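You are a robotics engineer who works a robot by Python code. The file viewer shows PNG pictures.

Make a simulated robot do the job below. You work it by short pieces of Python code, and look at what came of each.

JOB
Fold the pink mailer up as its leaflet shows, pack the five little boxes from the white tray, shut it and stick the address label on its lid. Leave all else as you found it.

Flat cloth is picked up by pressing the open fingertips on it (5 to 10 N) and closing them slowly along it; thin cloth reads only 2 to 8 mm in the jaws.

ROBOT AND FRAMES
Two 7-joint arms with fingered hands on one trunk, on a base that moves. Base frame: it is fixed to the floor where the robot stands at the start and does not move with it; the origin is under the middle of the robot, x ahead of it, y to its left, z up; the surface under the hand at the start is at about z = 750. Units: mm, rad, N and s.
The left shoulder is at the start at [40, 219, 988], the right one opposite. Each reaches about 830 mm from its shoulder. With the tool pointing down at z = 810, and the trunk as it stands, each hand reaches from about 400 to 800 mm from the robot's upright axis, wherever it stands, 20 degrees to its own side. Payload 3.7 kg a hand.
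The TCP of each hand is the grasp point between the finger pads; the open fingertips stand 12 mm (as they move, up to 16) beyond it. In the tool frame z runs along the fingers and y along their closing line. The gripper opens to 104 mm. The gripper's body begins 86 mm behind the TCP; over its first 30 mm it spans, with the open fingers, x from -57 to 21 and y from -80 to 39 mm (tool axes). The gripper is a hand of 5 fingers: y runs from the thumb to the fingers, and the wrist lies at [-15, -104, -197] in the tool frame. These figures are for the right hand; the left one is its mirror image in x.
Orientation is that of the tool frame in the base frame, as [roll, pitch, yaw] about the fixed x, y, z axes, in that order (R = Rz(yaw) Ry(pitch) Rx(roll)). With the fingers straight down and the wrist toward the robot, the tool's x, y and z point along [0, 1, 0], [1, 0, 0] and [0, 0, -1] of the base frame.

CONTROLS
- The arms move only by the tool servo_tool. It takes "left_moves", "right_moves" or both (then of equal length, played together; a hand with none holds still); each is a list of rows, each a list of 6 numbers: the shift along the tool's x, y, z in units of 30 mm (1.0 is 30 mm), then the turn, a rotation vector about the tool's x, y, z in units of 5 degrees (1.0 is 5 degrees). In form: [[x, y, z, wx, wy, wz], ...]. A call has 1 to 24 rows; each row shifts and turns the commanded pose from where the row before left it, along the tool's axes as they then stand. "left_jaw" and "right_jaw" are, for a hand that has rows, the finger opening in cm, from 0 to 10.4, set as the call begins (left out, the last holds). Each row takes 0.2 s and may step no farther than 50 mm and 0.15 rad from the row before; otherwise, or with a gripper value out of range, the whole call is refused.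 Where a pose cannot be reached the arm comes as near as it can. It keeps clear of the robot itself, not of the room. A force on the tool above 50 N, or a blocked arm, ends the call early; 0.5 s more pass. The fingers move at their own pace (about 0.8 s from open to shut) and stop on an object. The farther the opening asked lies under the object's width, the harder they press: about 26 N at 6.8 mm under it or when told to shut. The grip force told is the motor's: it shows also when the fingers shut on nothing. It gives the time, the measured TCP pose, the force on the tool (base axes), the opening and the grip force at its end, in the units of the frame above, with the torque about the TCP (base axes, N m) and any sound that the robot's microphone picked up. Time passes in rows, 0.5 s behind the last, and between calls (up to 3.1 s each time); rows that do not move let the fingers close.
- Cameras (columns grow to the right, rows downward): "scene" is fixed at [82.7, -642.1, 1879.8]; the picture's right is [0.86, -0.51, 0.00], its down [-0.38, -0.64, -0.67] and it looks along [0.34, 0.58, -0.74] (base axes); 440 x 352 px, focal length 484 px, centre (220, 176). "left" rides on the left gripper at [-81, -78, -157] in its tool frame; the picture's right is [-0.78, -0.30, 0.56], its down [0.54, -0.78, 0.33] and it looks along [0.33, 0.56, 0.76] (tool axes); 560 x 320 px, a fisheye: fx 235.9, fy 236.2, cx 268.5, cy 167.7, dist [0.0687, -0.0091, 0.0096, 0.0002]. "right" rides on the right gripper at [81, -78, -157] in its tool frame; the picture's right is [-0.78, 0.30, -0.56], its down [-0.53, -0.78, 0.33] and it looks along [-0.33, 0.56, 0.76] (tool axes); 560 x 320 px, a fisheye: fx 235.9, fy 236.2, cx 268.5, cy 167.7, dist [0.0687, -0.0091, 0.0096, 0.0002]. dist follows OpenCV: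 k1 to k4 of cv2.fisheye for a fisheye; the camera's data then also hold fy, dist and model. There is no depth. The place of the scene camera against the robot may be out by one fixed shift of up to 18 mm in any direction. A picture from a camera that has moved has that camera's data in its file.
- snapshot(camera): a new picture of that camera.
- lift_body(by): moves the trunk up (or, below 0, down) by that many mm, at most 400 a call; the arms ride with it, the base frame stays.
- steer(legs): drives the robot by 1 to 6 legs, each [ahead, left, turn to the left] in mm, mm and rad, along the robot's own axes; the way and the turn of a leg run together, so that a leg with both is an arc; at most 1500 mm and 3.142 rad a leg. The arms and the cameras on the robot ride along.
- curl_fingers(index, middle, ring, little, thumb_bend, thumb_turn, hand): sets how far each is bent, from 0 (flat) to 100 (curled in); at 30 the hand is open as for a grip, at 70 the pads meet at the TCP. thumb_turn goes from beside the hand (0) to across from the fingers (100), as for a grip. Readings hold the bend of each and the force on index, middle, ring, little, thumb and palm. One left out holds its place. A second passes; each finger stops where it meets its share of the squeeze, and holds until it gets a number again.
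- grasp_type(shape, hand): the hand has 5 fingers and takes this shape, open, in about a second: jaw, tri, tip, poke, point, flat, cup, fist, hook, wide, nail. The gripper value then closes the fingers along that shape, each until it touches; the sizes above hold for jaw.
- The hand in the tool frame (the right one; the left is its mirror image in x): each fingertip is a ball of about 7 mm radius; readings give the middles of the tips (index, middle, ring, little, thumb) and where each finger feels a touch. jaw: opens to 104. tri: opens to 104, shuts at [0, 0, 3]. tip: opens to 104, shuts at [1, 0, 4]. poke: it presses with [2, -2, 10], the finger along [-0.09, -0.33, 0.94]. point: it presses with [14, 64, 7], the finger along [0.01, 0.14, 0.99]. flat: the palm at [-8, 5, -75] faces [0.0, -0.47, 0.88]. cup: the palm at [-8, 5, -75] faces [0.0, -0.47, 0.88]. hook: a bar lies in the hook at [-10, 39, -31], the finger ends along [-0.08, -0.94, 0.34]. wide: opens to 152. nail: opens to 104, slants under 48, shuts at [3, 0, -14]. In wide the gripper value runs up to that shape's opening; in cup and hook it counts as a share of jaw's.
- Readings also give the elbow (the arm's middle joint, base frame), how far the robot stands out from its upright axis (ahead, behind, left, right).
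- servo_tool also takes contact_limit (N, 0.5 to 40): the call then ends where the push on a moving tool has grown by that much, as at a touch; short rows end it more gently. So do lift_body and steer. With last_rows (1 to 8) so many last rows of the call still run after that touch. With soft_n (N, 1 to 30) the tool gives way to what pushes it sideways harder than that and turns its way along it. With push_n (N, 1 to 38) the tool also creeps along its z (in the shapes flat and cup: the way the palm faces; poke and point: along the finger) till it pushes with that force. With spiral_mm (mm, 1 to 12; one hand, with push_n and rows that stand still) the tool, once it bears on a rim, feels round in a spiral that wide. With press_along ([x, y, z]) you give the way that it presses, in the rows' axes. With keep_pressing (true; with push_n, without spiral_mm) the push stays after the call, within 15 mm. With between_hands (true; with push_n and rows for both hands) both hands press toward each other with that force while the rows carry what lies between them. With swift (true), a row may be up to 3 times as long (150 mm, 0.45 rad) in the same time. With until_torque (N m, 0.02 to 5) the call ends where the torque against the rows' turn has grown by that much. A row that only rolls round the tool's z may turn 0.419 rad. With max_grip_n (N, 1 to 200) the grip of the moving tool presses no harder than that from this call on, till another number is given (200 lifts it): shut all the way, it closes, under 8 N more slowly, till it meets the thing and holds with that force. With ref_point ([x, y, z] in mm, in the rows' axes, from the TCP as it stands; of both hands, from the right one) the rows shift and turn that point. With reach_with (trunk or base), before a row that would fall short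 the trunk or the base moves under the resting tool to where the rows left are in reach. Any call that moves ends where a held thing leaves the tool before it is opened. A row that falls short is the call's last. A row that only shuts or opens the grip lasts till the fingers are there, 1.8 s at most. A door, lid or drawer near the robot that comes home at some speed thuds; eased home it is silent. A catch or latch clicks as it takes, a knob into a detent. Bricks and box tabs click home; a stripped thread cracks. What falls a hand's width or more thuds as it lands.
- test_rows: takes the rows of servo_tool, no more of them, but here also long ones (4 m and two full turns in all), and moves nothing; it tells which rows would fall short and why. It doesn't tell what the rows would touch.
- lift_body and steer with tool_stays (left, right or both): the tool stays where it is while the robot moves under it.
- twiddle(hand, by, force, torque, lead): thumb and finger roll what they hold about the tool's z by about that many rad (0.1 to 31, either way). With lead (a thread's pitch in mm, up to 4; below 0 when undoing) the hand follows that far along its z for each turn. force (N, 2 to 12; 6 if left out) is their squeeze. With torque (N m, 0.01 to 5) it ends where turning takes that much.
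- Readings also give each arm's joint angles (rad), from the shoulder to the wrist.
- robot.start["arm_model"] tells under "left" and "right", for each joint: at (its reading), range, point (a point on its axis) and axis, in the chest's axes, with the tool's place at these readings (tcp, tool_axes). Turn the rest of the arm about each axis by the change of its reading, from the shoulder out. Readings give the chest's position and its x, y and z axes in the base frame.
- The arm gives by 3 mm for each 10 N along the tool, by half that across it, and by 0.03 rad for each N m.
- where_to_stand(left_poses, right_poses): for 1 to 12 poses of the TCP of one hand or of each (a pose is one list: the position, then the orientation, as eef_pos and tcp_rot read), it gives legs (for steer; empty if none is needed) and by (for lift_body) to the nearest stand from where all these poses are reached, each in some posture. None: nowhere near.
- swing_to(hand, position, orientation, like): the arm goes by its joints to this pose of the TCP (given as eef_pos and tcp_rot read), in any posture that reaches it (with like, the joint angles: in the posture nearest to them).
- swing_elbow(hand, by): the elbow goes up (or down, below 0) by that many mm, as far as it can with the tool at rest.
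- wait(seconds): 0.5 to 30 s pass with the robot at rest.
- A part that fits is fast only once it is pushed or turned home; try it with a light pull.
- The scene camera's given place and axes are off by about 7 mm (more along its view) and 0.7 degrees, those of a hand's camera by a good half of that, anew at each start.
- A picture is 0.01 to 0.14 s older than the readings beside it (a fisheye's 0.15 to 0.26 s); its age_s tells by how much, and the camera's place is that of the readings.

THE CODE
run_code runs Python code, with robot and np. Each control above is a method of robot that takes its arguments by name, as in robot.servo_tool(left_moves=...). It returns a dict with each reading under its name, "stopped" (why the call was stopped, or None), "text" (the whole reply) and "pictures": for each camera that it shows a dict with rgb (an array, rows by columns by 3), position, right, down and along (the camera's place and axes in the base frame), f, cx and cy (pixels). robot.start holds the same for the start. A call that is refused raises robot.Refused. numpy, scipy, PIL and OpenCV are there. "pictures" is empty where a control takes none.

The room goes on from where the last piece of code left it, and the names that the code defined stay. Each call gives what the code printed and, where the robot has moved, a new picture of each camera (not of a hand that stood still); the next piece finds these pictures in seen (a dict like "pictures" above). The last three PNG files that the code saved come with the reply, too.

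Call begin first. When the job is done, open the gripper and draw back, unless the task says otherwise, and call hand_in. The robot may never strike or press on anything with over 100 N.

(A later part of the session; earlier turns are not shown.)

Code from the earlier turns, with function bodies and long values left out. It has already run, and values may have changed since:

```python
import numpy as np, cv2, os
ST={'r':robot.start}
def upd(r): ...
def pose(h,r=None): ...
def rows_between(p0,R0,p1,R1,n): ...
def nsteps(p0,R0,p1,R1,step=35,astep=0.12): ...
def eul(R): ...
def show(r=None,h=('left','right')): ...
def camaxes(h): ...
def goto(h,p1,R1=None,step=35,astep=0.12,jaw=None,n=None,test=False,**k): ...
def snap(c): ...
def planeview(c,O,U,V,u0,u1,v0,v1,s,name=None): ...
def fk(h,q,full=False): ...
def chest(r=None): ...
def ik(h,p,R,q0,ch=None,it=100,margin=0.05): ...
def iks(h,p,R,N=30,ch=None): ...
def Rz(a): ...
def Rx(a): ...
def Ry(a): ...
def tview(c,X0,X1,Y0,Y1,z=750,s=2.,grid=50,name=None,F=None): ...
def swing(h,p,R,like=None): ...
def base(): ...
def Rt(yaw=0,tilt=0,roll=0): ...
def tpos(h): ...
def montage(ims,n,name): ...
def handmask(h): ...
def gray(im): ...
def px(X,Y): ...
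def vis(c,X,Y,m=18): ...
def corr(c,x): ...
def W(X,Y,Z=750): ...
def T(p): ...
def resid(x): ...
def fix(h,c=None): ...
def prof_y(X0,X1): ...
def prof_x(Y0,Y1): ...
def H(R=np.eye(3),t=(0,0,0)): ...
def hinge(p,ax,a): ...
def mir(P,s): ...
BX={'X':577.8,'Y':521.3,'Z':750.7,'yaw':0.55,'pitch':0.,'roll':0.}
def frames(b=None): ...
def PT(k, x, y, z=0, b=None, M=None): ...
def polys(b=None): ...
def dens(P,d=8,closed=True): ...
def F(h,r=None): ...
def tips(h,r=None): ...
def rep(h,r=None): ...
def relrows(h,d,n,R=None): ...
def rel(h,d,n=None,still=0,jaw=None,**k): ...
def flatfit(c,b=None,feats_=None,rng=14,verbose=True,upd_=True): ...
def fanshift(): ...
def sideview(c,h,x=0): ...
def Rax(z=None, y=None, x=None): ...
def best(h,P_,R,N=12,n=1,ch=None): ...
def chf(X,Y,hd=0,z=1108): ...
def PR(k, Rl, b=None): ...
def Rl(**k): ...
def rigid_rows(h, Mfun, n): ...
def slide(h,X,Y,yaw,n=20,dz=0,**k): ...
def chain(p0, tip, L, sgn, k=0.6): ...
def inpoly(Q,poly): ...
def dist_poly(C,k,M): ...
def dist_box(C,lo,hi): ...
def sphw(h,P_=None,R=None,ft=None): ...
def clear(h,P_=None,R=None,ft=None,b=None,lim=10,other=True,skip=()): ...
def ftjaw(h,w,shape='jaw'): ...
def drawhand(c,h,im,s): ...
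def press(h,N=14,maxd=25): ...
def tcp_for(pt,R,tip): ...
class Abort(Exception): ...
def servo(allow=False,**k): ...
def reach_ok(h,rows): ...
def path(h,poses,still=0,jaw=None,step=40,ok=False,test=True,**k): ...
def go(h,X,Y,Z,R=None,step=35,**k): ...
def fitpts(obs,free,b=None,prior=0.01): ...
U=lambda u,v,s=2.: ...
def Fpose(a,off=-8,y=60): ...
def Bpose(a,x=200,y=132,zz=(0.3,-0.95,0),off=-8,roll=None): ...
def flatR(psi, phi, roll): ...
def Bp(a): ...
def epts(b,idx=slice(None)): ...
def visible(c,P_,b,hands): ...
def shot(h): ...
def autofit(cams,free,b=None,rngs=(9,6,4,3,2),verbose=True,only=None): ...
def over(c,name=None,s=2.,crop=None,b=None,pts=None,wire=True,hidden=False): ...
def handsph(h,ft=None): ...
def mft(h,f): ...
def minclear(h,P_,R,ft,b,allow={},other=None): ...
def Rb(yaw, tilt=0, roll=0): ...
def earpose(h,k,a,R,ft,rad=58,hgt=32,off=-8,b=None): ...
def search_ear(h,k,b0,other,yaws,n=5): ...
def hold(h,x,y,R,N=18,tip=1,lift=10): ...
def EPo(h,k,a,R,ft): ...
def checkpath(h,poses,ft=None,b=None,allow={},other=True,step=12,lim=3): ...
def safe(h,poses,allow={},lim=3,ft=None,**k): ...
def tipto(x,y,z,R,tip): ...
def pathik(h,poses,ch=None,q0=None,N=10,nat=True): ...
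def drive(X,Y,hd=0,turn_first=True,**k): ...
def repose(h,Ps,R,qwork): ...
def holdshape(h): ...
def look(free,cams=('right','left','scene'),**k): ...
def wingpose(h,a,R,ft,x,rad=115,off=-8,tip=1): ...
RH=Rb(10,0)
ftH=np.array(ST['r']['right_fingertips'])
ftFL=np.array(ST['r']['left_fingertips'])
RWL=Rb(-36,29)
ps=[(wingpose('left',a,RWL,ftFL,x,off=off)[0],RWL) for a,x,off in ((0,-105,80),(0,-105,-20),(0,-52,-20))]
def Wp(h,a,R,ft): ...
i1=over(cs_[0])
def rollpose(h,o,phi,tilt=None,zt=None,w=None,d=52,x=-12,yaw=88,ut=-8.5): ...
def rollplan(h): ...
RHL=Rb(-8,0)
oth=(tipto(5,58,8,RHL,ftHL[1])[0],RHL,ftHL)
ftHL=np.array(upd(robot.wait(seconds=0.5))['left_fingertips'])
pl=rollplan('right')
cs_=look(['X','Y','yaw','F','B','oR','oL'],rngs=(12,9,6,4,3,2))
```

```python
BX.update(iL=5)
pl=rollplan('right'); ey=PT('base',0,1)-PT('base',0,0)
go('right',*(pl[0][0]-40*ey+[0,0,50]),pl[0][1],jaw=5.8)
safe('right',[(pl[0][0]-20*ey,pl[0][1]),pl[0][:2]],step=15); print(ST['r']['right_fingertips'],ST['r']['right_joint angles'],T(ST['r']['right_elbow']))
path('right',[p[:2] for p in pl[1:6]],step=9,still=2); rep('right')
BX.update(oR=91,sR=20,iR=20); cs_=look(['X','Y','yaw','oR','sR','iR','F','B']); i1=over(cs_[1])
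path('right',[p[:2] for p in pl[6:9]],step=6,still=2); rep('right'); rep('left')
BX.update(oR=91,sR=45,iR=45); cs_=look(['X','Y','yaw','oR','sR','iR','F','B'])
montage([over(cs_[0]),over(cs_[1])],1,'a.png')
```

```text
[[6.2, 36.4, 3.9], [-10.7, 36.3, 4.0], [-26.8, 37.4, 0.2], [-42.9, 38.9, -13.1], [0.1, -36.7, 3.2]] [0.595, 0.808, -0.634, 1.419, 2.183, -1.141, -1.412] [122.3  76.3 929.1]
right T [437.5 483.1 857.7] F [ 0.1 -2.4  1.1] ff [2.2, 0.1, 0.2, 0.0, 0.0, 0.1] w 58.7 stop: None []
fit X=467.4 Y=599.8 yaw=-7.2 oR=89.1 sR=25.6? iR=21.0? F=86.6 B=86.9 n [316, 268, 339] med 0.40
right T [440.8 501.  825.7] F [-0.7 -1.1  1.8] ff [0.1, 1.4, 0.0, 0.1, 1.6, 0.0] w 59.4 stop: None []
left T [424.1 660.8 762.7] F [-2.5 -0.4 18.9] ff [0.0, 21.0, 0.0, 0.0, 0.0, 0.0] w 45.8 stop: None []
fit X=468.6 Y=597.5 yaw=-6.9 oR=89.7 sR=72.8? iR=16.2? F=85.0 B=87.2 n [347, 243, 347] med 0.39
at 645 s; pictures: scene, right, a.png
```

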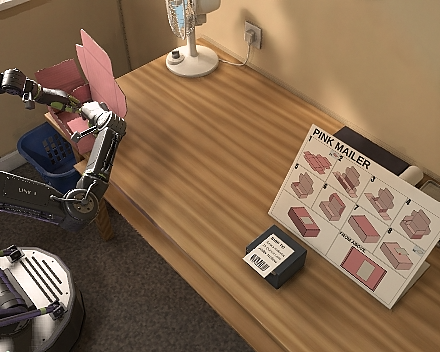

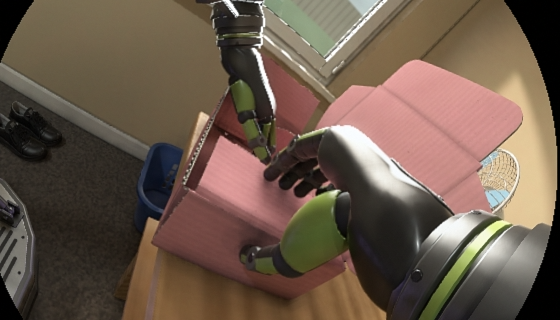

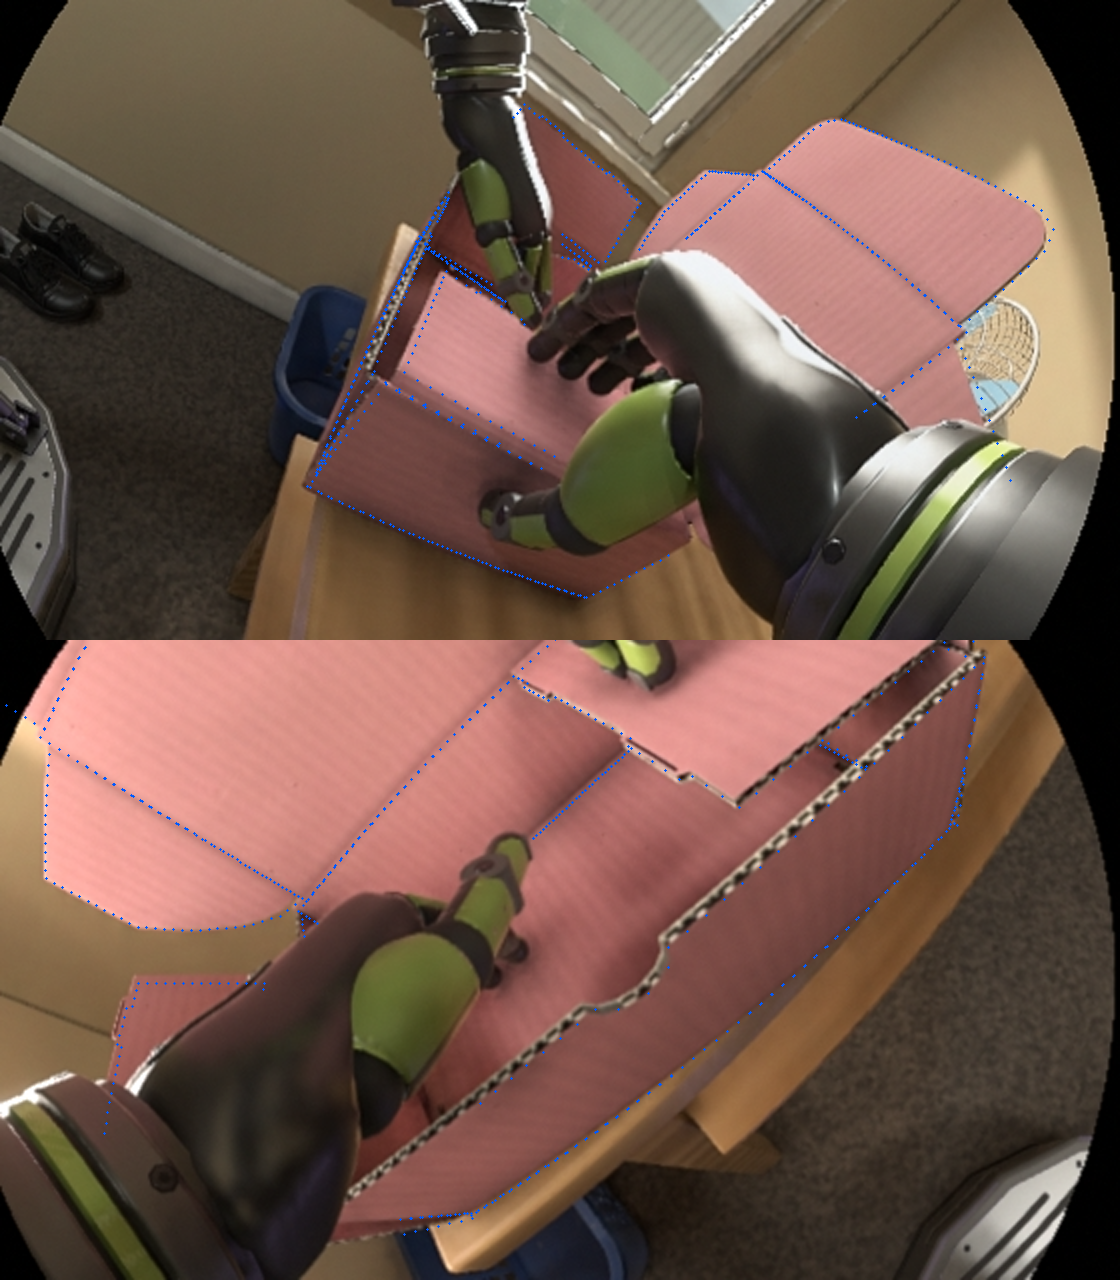

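```python
def rollsteps(h,pl,idx,wlast):
    for i in idx:
        P_,R,w,b,ft=pl[i]; kw={}
        if abs(w-wlast)>=3: kw['jaw']=w/10; wlast=w
        r=path(h,[(P_,R)],step=3,ok=True,test=False,**kw)
        print(int(2*b['i'+('L' if h=='left' else 'R')]),end=' '); rep(h)
        if max(r[h+'_finger forces'])>14: print('high force'); break
    return wlast
wl=rollsteps('right',pl,range(9,16),58)
BX.update(oR=90,sR=95,iR=65); cs_=look(['X','Y','yaw','oR','sR','iR','F','B'])
montage([over(cs_[0]),over(cs_[1])],1,'a.png')
```

```text
102 right T [442.3 503.1 820.4] F [-0.4 -3.8  3.1] ff [0.0, 1.7, 0.1, 0.0, 3.1, 0.0] w 58.3 stop: None []
114 right T [439.9 505.8 808.1] F [ 0.5 -3.2  3.4] ff [0.4, 1.0, 0.1, 0.0, 2.7, 0.0] w 54.2 stop: None []
125 right T [441.  501.9 802.1] F [-0.8 -2.1  3.7] ff [0.8, 1.3, 0.1, 0.0, 4.1, 0.1] w 47.6 stop: None []
135 right T [440.5 500.6 797.9] F [-1.8 -2.1  4.4] ff [0.7, 1.5, 0.1, 0.0, 4.3, 0.0] w 43.3 stop: None []
144 right T [441.3 496.5 790.7] F [-2.  -4.2  4.3] ff [0.6, 0.7, 0.6, 0.0, 4.3, 0.0] w 36.7 stop: None []
152 right T [439.7 492.4 785.6] F [-0.6 -7.3  3.6] ff [1.4, 0.6, 0.1, 0.1, 9.4, 0.1] w 31.5 stop: None []
160 right T [439.2 492.1 782.9] F [-1.5 -9.3  3.8] ff [5.7, 2.4, 0.5, 0.1, 19.1, 0.1] w 26.1 stop: None []
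high force
fit X=468.6 Y=597.4 yaw=-7.4 oR=91.2 sR=92.0? iR=65.0? F=86.9 B=87.7 n [354, 232, 344] med 0.42
at 653 s; pictures: scene, right, a.png
```

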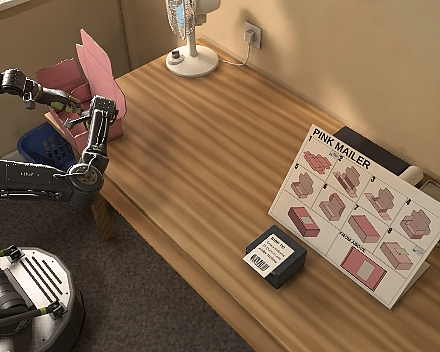

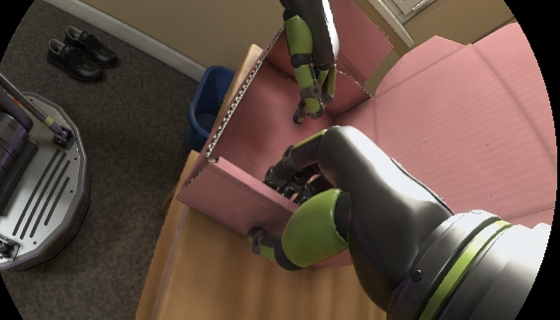

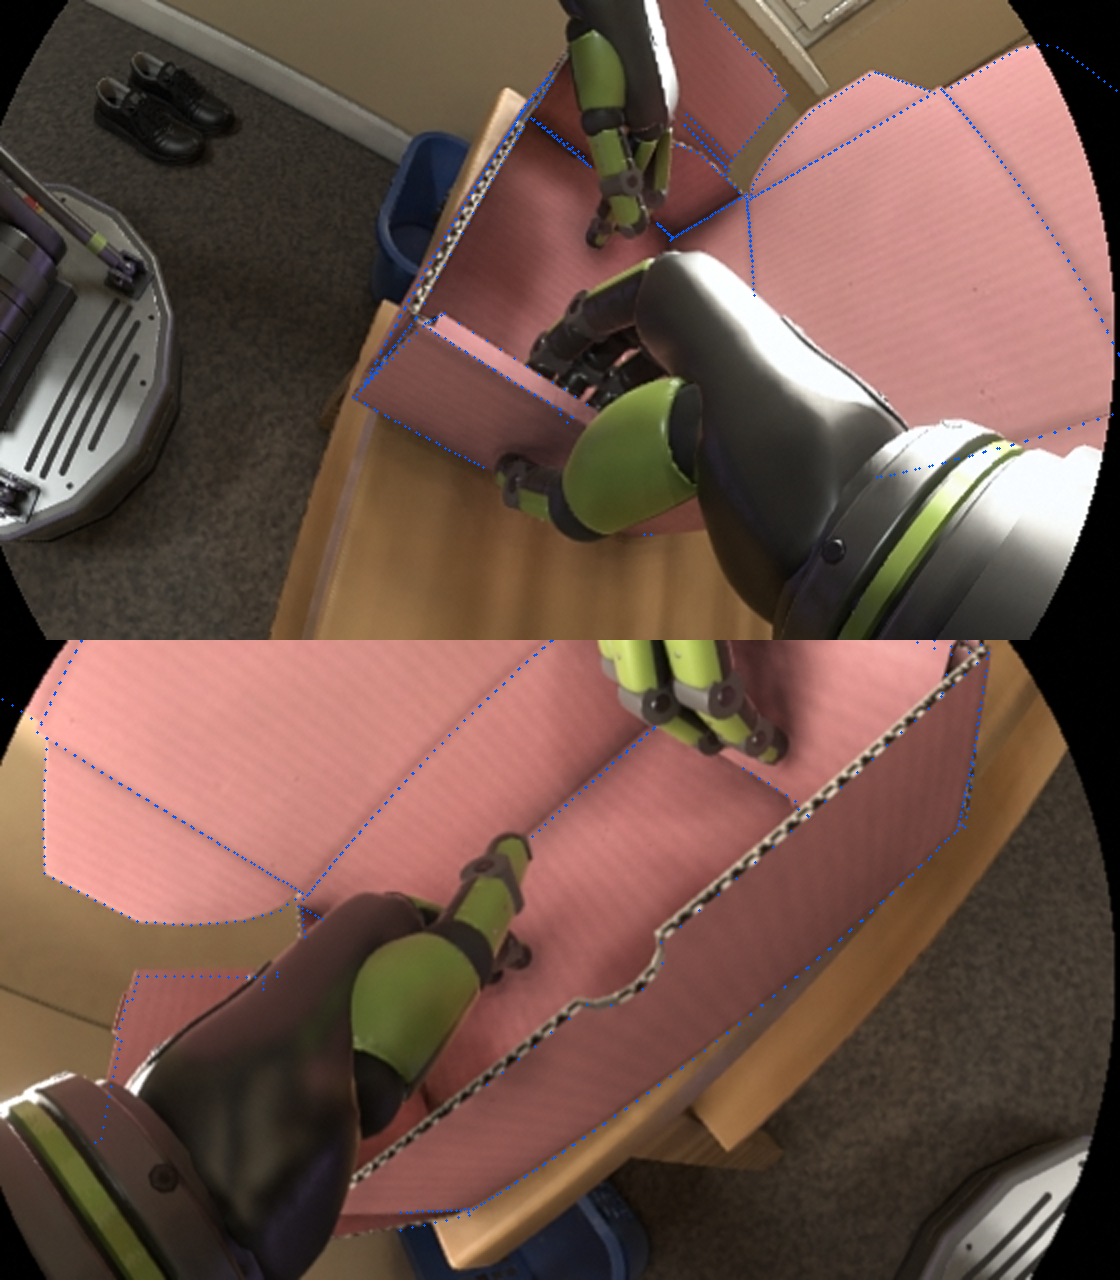

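```python
ey=PT('base',0,1)-PT('base',0,0)
def inward(h): return ey*(1 if h=='right' else -1)
def balance(h,k=0.28):
    f=F(h)@inward(h)
    if abs(f)>2: rel(h,inward(h)*np.clip(f*k,-3,3),n=2,still=1)
balance('right'); rep('right')
for w in (2.2,1.8):
    rel('right',-inward('right')*2+[0,0,-1.5],n=3,still=1,jaw=w); rep('right'); balance('right'); rep('right')
print(ST['r']['right_fingertips'],ST['r']['right_touch'])
cs_=look(['oR','sR','iR','F','B']); montage([over(cs_[0],None,4,(170,110,410,270),wire=False),over(cs_[1],None,4,(290,0,530,160),wire=False)],1,'a.png')
```

```text
right T [441.4 494.7 783. ] F [ 0.8 -1.6  1.8] ff [0.4, 0.7, 0.9, 0.1, 3.7, 0.1] w 28.6 stop: None []
right T [440.7 492.3 782.2] F [-0.2 -1.6  2.9] ff [0.8, 1.6, 1.0, 0.0, 4.7, 0.1] w 22.1 stop: None []
right T [440.7 492.3 782.2] F [-0.2 -1.6  2.9] ff [0.8, 1.6, 1.0, 0.0, 4.7, 0.1] w 22.1 stop: None []
right T [441.1 490.1 780.3] F [ 0.3 -1.4  4.8] ff [4.0, 4.1, 1.8, 0.1, 10.8, 0.0] w 21.8 stop: None []
right T [441.1 490.1 780.3] F [ 0.3 -1.4  4.8] ff [4.0, 4.1, 1.8, 0.1, 10.8, 0.0] w 21.8 stop: None []
[[6.6, 16.3, 2.9], [-11.7, 16.1, 3.3], [-27.5, 15.7, 0.1], [-43.4, 15.1, -13.2], [-1.5, -18.8, 3.7]] [[5.9, 11.2, 4.8], [-11.0, 11.3, 4.5], [-26.3, 10.6, 0.9], None, [0.0, -13.1, 2.8]]
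fit oR=91.1 sR=91.1? iR=70.4? F=86.0 B=87.8 n [349, 217, 368] med 0.45
at 657 s; pictures: scene, right, a.png
```

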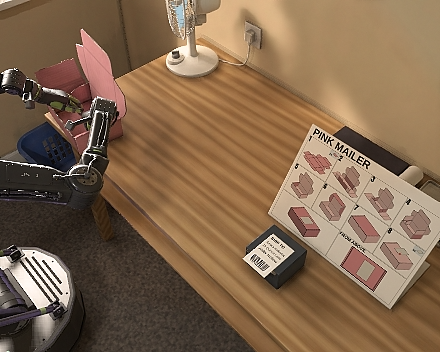

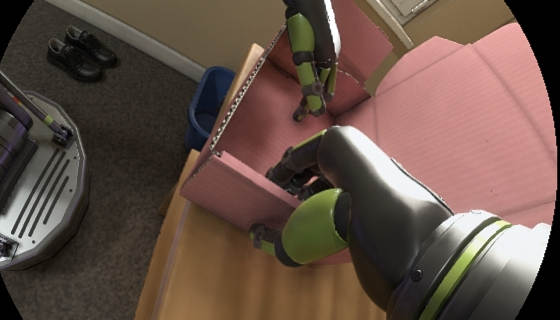

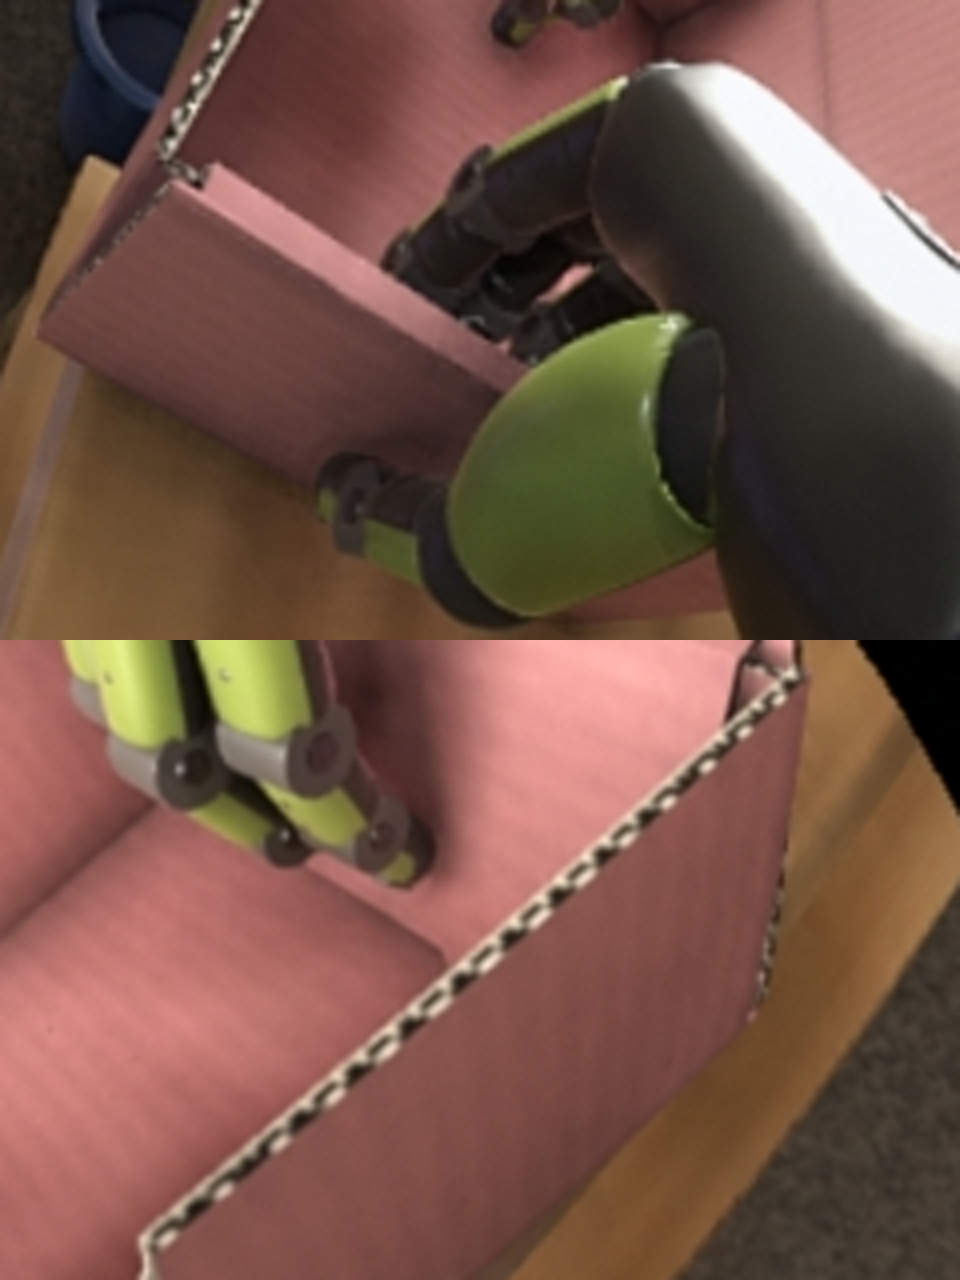

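```python
for w in (1.45,1.1,0.7):
    rel('right',-inward('right')*1.2+[0,0,0],n=3,still=2,jaw=w); rep('right'); balance('right'); rep('right')
print(ST['r']['text'][-600:])
cs_=look(['oR','sR','iR','F','B']); montage([over(cs_[0],None,4,(170,110,410,270),wire=False),over(cs_[1],None,4,(290,0,530,160),wire=False)],1,'a.png')
```

```text
right T [440.1 490.6 782.8] F [ 2.2 -1.6  4.6] ff [7.4, 6.3, 2.1, 0.1, 16.7, 0.1] w 19.4 stop: None []
right T [440.1 490.6 782.8] F [ 2.2 -1.6  4.6] ff [7.4, 6.3, 2.1, 0.1, 16.7, 0.1] w 19.4 stop: None []
right T [440.1 488.8 781.1] F [ 1.2 -1.6  4.6] ff [10.8, 7.0, 2.7, 0.1, 21.3, 0.1] w 18.8 stop: None []
right T [440.1 488.8 781.1] F [ 1.2 -1.6  4.6] ff [10.8, 7.0, 2.7, 0.1, 21.3, 0.1] w 18.8 stop: None []
right T [440.4 488.1 782.4] F [ 1.  -0.2  4.6] ff [10.3, 7.2, 3.0, 0.1, 20.1, 0.1] w 17.6 stop: None []
right T [440.4 488.1 782.4] F [ 1.  -0.2  4.6] ff [10.3, 7.2, 3.0, 0.1, 20.1, 0.1] w 17.6 stop: None []
0.0, 14.2, 2.3], [-27.7, 14.1, -0.7], [-42.4, 14.0, -12.7], [-0.6, -14.7, 2.3]]
right_touch: [[6.9, 9.5, 2.7], [-10.4, 9.1, 2.8], [-27.6, 8.7, 0.0], -, [0.1, -10.5, 2.1]]
right_joint angles: [1.037, 0.497, -1.187, 1.454, 1.504, -1.037, -0.67]
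right_elbow: [190.1, 207.9, 967.7]
right joints allow a turn about the tool's z of: [3.491, -2.094]
trunk travel left (down, up): [-346.0, 125.0]
robot x, y, heading: [-171.9, 493.9, 0.22]
stands out: [565.0, 376.0, 487.0, 431.0]
chest position: [-170.1, 491.3, 1108.6]
chest axes: [[0.9761, 0.2173, 0.0], [-0.2173, 0.9761, -0.0002], [-0.0001, 0.0002, 1.0]]
fit oR=91.5 sR=70.6? iR=96.8? F=86.5 B=88.2 n [338, 218, 358] med 0.40
at 662 s; pictures: scene, right, a.png
```

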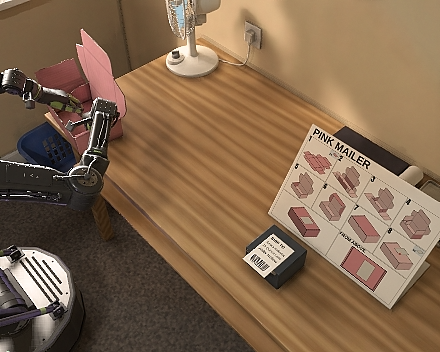

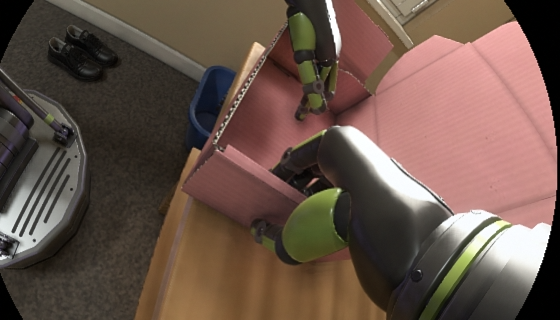

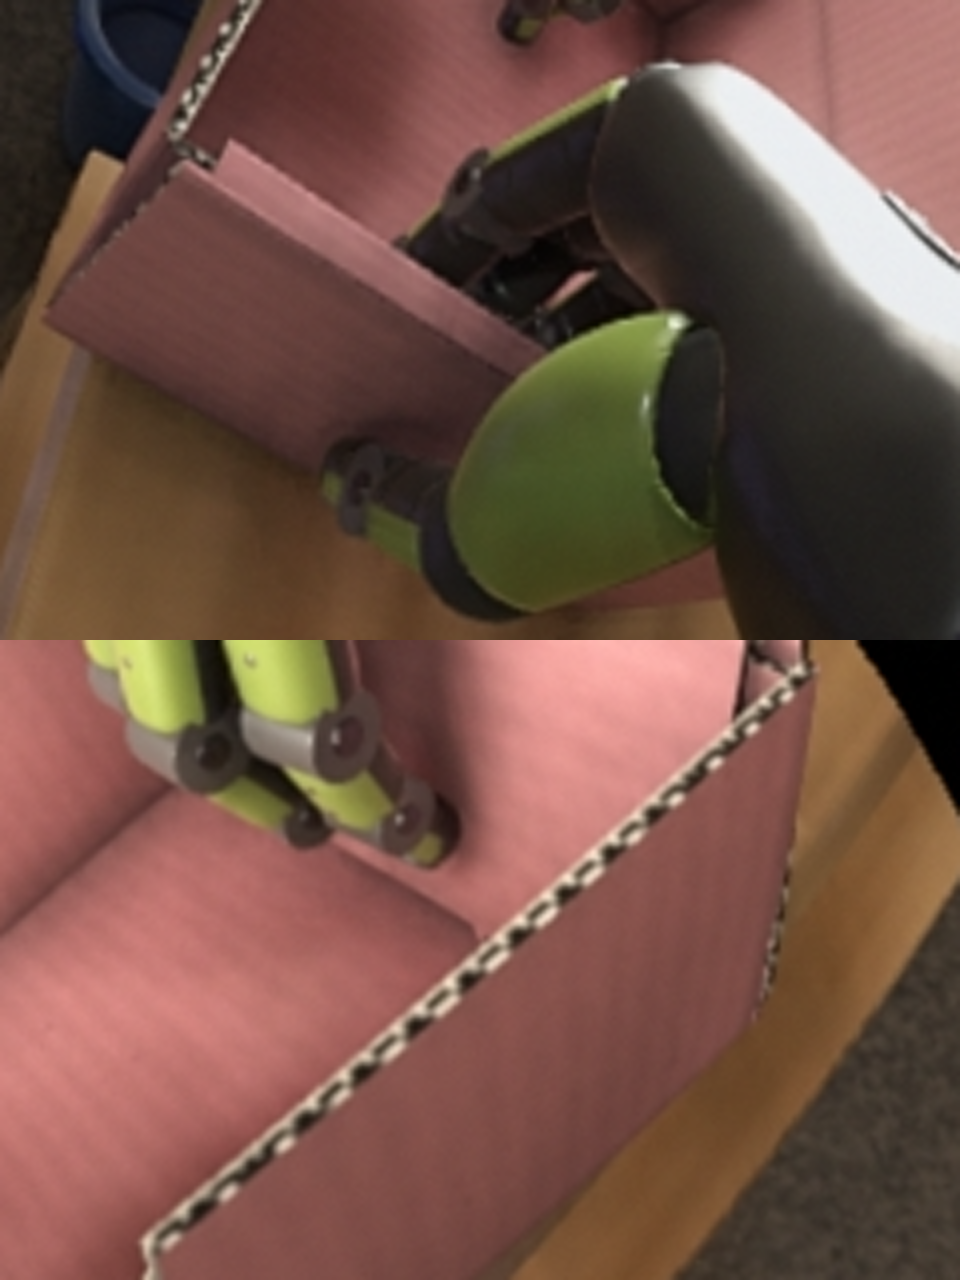

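```python
rel('right',inward('right')*2.5,n=2,still=2,jaw=2.6); rep('right'); balance('right')
print(clear('right',tpos('right')+[0,0,-15],pose('right')[1],lim=8))
rel('right',np.array([0,0,-15])+inward('right')*1.5,n=8,still=2); rep('right'); balance('right'); print(tips('right'))
rel('right',-inward('right')*2,n=3,still=2,jaw=1.8); rep('right'); balance('right')
rel('right',-inward('right')*2+[0,0,1.5],n=3,still=2,jaw=0.7); rep('right'); balance('right'); rep('right')
cs_=look(['oR','sR','iR','F','B']); montage([over(cs_[0],None,4,(170,110,410,270),wire=False),over(cs_[1],None,4,(290,0,530,160),wire=False)],1,'a.png')
```

```text
right T [439.6 487.7 779.3] F [-0.  -0.8 -0.1] ff [0.0, 0.0, 0.0, 0.1, 0.6, 0.0] w 26.4 stop: None []
[('base', 'index3', 4), ('eFR', 'thumb3', 2), ('oR', 'thumb3', -1), ('sR', 'palm', 8), ('iR', 'middle3', -3), ('table', 'thumb3', 5)]
right T [440.  490.8 764.2] F [-0.2  0.1  1.2] ff [1.5, 0.1, 0.0, 0.0, 0.0, 0.0] w 26.1 stop: None []
[[437.2 510.4 760.9]
 [453.5 508.6 760.6]
 [470.7 505.9 766.1]
 [485.6 505.2 778. ]
 [436.9 470.5 760.4]]
right T [438.7 486.9 764.2] F [-0.1 -2.9  1.3] ff [1.4, 0.1, 0.3, 0.0, 1.7, 0.0] w 20.0 stop: None []
right T [439.6 485.4 765.2] F [-0.9 -2.3 -1.7] ff [4.7, 1.6, 0.8, 0.5, 9.8, 0.1] w 9.9 stop: None []
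right T [439.9 485.7 765.1] F [-0.3 -1.7 -2.4] ff [6.7, 2.6, 0.9, 0.9, 13.4, 0.0] w 10.0 stop: None []
fit oR=94.0 sR=70.2? iR=97.0? F=88.2 B=87.6 n [346, 177, 322] med 0.41
at 672 s; pictures: scene, right, a.png
```

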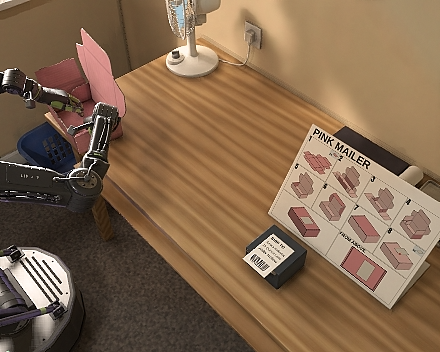

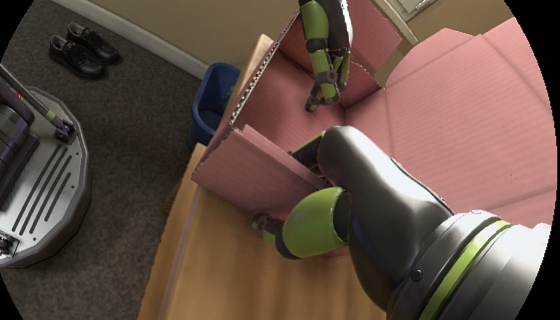

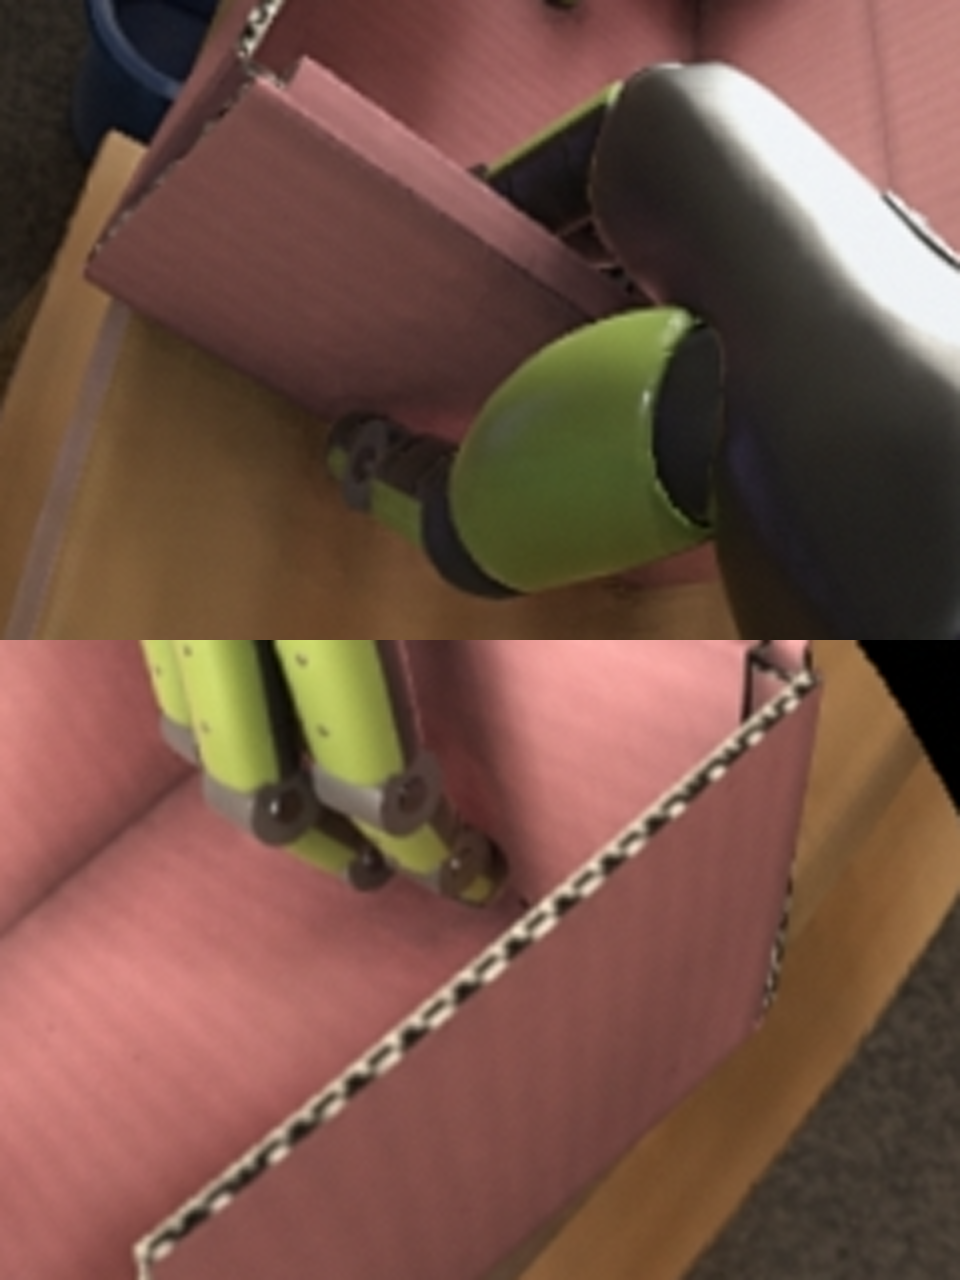

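```python
r=rel('right',-inward('right')*0.8,n=2,still=4,jaw=0.2); rep('right'); print([l for l in r['text'].split('\n') if not l.startswith(('left_','right_','trunk','robot','stands','chest','time'))]); print([k for k in r.keys() if not k.startswith(('left_','right_'))])
rel('right',[0,0,-2],n=2,still=2); rep('right')
cs_=look(['oR','sR','iR','F','B']); montage([over(cs_[0],None,4,(170,90,410,250),wire=False),over(cs_[1],None,4,(290,0,530,160),wire=False)],1,'a.png')
```

```text
right T [437.9 485.3 764.9] F [-0.4  0.5 -0.9] ff [12.0, 6.6, 2.2, 2.3, 20.8, 0.1] w 7.0 stop: None []
["right joints allow a turn about the tool's z of: [2.269, -1.745]"]
['stopped', 'text', 'time', "right joints allow a turn about the tool's z of", 'trunk travel left (down, up)', 'robot x, y, heading', 'stands out', 'chest position', 'chest axes', 'pictures']
right T [437.7 485.3 764.6] F [-1.4  2.4  0.2] ff [12.7, 7.7, 2.0, 1.7, 21.2, 0.0] w 7.1 stop: None []
fit oR=93.2 sR=71.7? iR=98.8? F=86.7 B=87.8 n [334, 215, 327] med 0.45
at 676 s; pictures: scene, a.png
```

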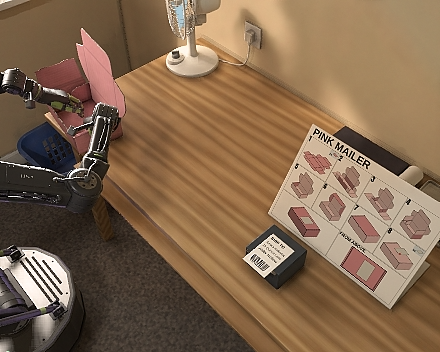

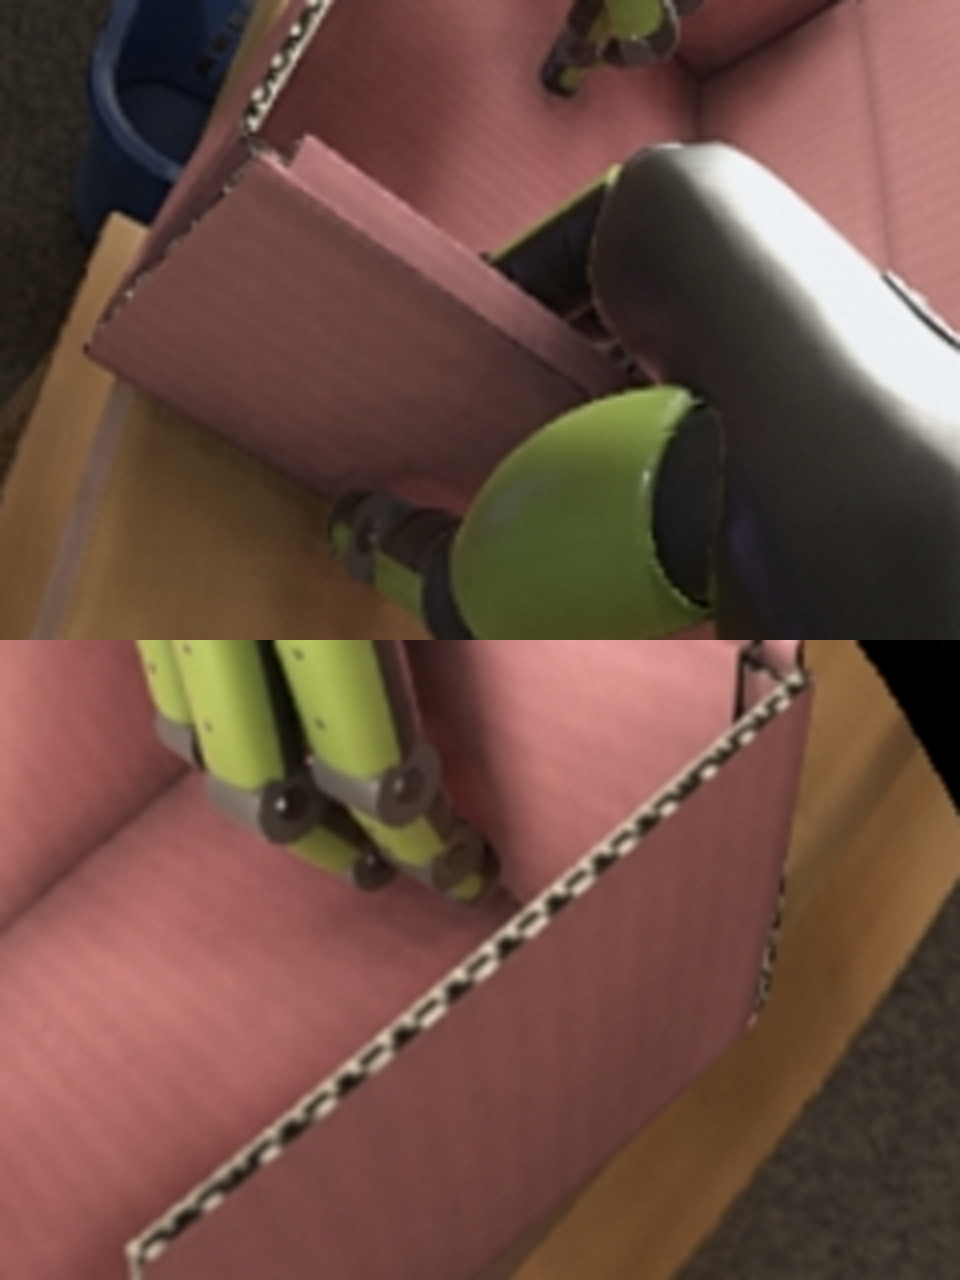

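```python
rel('right',[0,0,1],n=2,still=2,jaw=1.3); rep('right')
rel('right',[0,0,0],n=3,jaw=2.0); rep('right')
rel('right',[0,0,0],n=3,jaw=3.2); rep('right')
cs_=look(['X','Y','yaw','oR','sR','iR','F','B']); montage([over(cs_[0],None,4,(170,90,410,250),wire=False),over(cs_[1],None,4,(290,0,530,160),wire=False)],1,'a.png')
```

```text
SOUND ['heard: click, click']
right T [437.8 485.  764.5] F [0.  0.4 0.1] ff [0.7, 0.0, 0.0, 0.0, 0.1, 0.1] w 11.3 stop: None ['heard: click, click']
right T [437.7 484.9 764.6] F [-0.2  0.1  0.1] ff [0.1, 0.0, 0.1, 0.1, 0.0, 0.0] w 19.5 stop: None []
right T [437.7 485.  764.6] F [0.1 0.1 0. ] ff [0.0, 0.0, 0.0, 0.0, 0.1, 0.1] w 31.1 stop: None []
fit X=468.3 Y=601.6 yaw=-8.0 oR=90.0 sR=74.7? iR=98.7? F=88.2 B=87.0 n [362, 235, 349] med 0.46
at 681 s; pictures: scene, right, a.png
```

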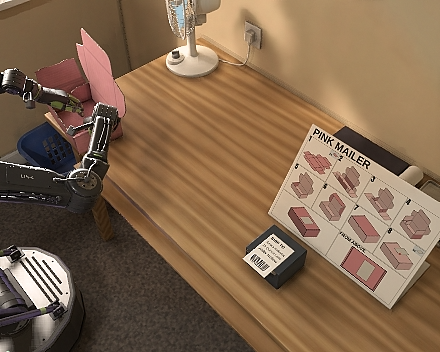

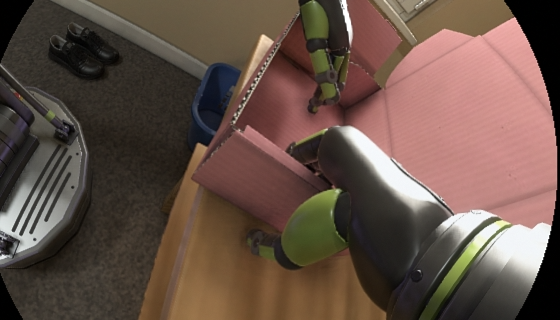

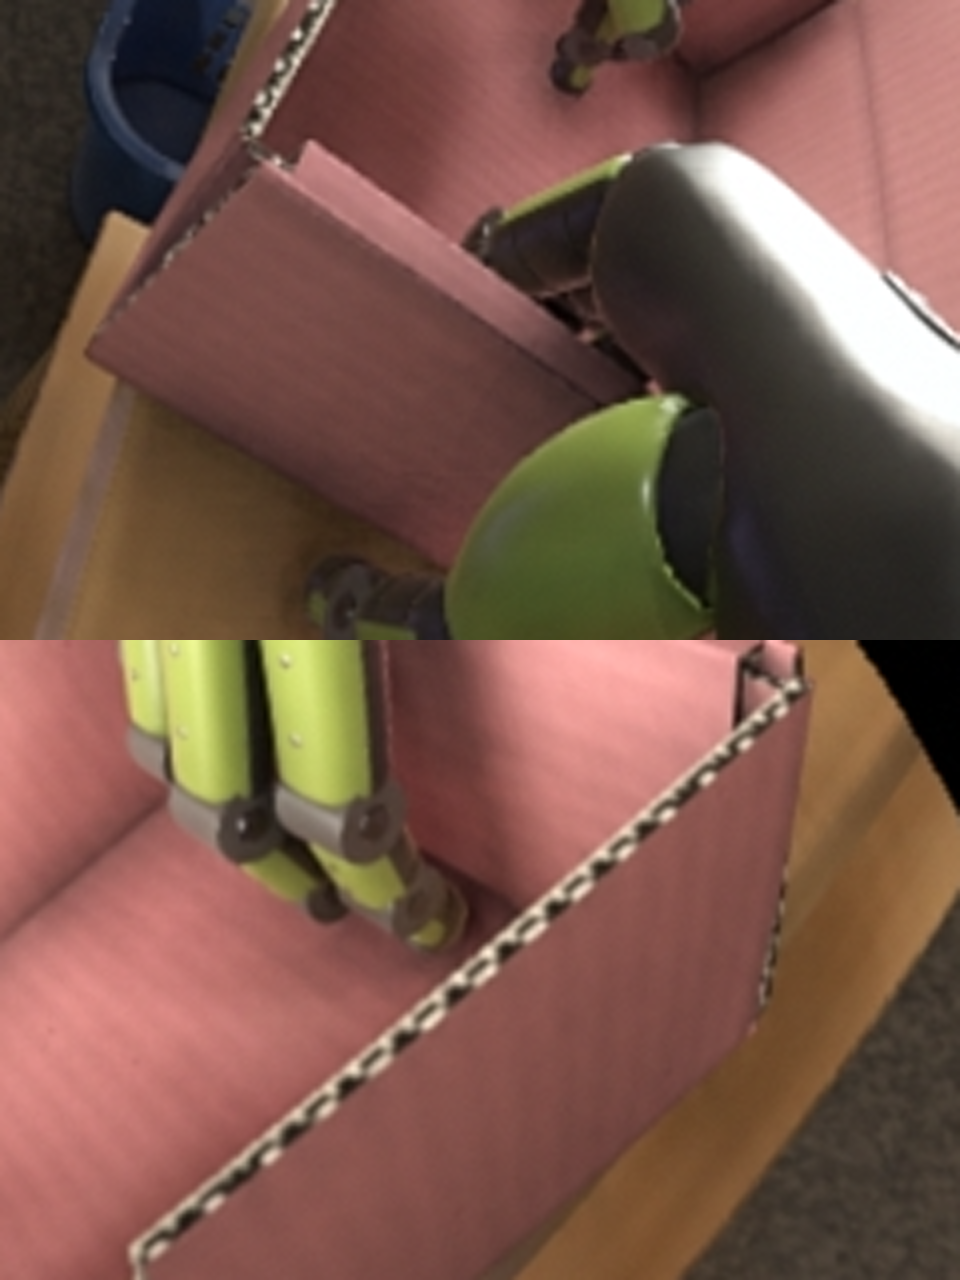

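```python
BX.update(sR=80,iR=100.5,oR=90,eFR=90,eBR=90)
rel('right',[0,0,36],n=5)
rel('left',[0,0,20],n=2); safe('left',[tipto(0,50,200,RHL,ftHL[1]),tipto(-110,150,230,RHL,ftHL[1])],lim=0)
cs_=look(['X','Y','yaw','oR','F','B','oL']); montage([over(cs_[0]),over(cs_[1],wire=False)],1,'a.png')
RG=Rb(90,0); go('right',*PT('base',-5,-119.4,50),RG,step=5)
rel('right',[0,0,0],n=3,jaw=1.6); rel('right',[0,0,0],n=5,jaw=0,max_grip_n=10); rep('right')
look(['X','Y','yaw'])
d=np.array([35,-250,0.])
r=upd(robot.steer(legs=[[float(d[0]),float(d[1]),0]],contact_limit=10)); print(base(),r['stopped']); rep('right')
p1=tpos('right'); BX['X']+=p1[0]-PT('base',-5,-119.4,50)[0]; BX['Y']+=p1[1]-PT('base',-5,-119.4,50)[1]
cs_=look(['X','Y','yaw','F','B','oL'],rngs=(14,9,6,4,3,2)); over(cs_[1],'b.png')
```

```text
fit X=467.5 Y=605.9 yaw=-8.5 oR=86.8 F=88.7 B=86.7 oL=57.5 n [463, 447, 402] med 0.45
right T [444.5 489.4 800. ] F [-0.1  0.2 -0.2] ff [3.2, 2.4, 0.7, 0.6, 6.9, 0.1] w 10.7 stop: None []
fit X=470.6 Y=610.6 yaw=-10.4 n [452, 437, 402] med 0.42
[-24.  261.   -0.2] None
right T [479.6 237.6 799.4] F [0.4 0.3 0.7] ff [3.5, 2.6, 0.2, 0.4, 6.7, 0.1] w 10.6 stop: None []
fit X=508.4 Y=358.8 yaw=-11.0 F=88.4 B=86.9 oL=53.5 n [472, 435, 437] med 0.44
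at 696 s; pictures: scene, right, left, a.png, b.png
```

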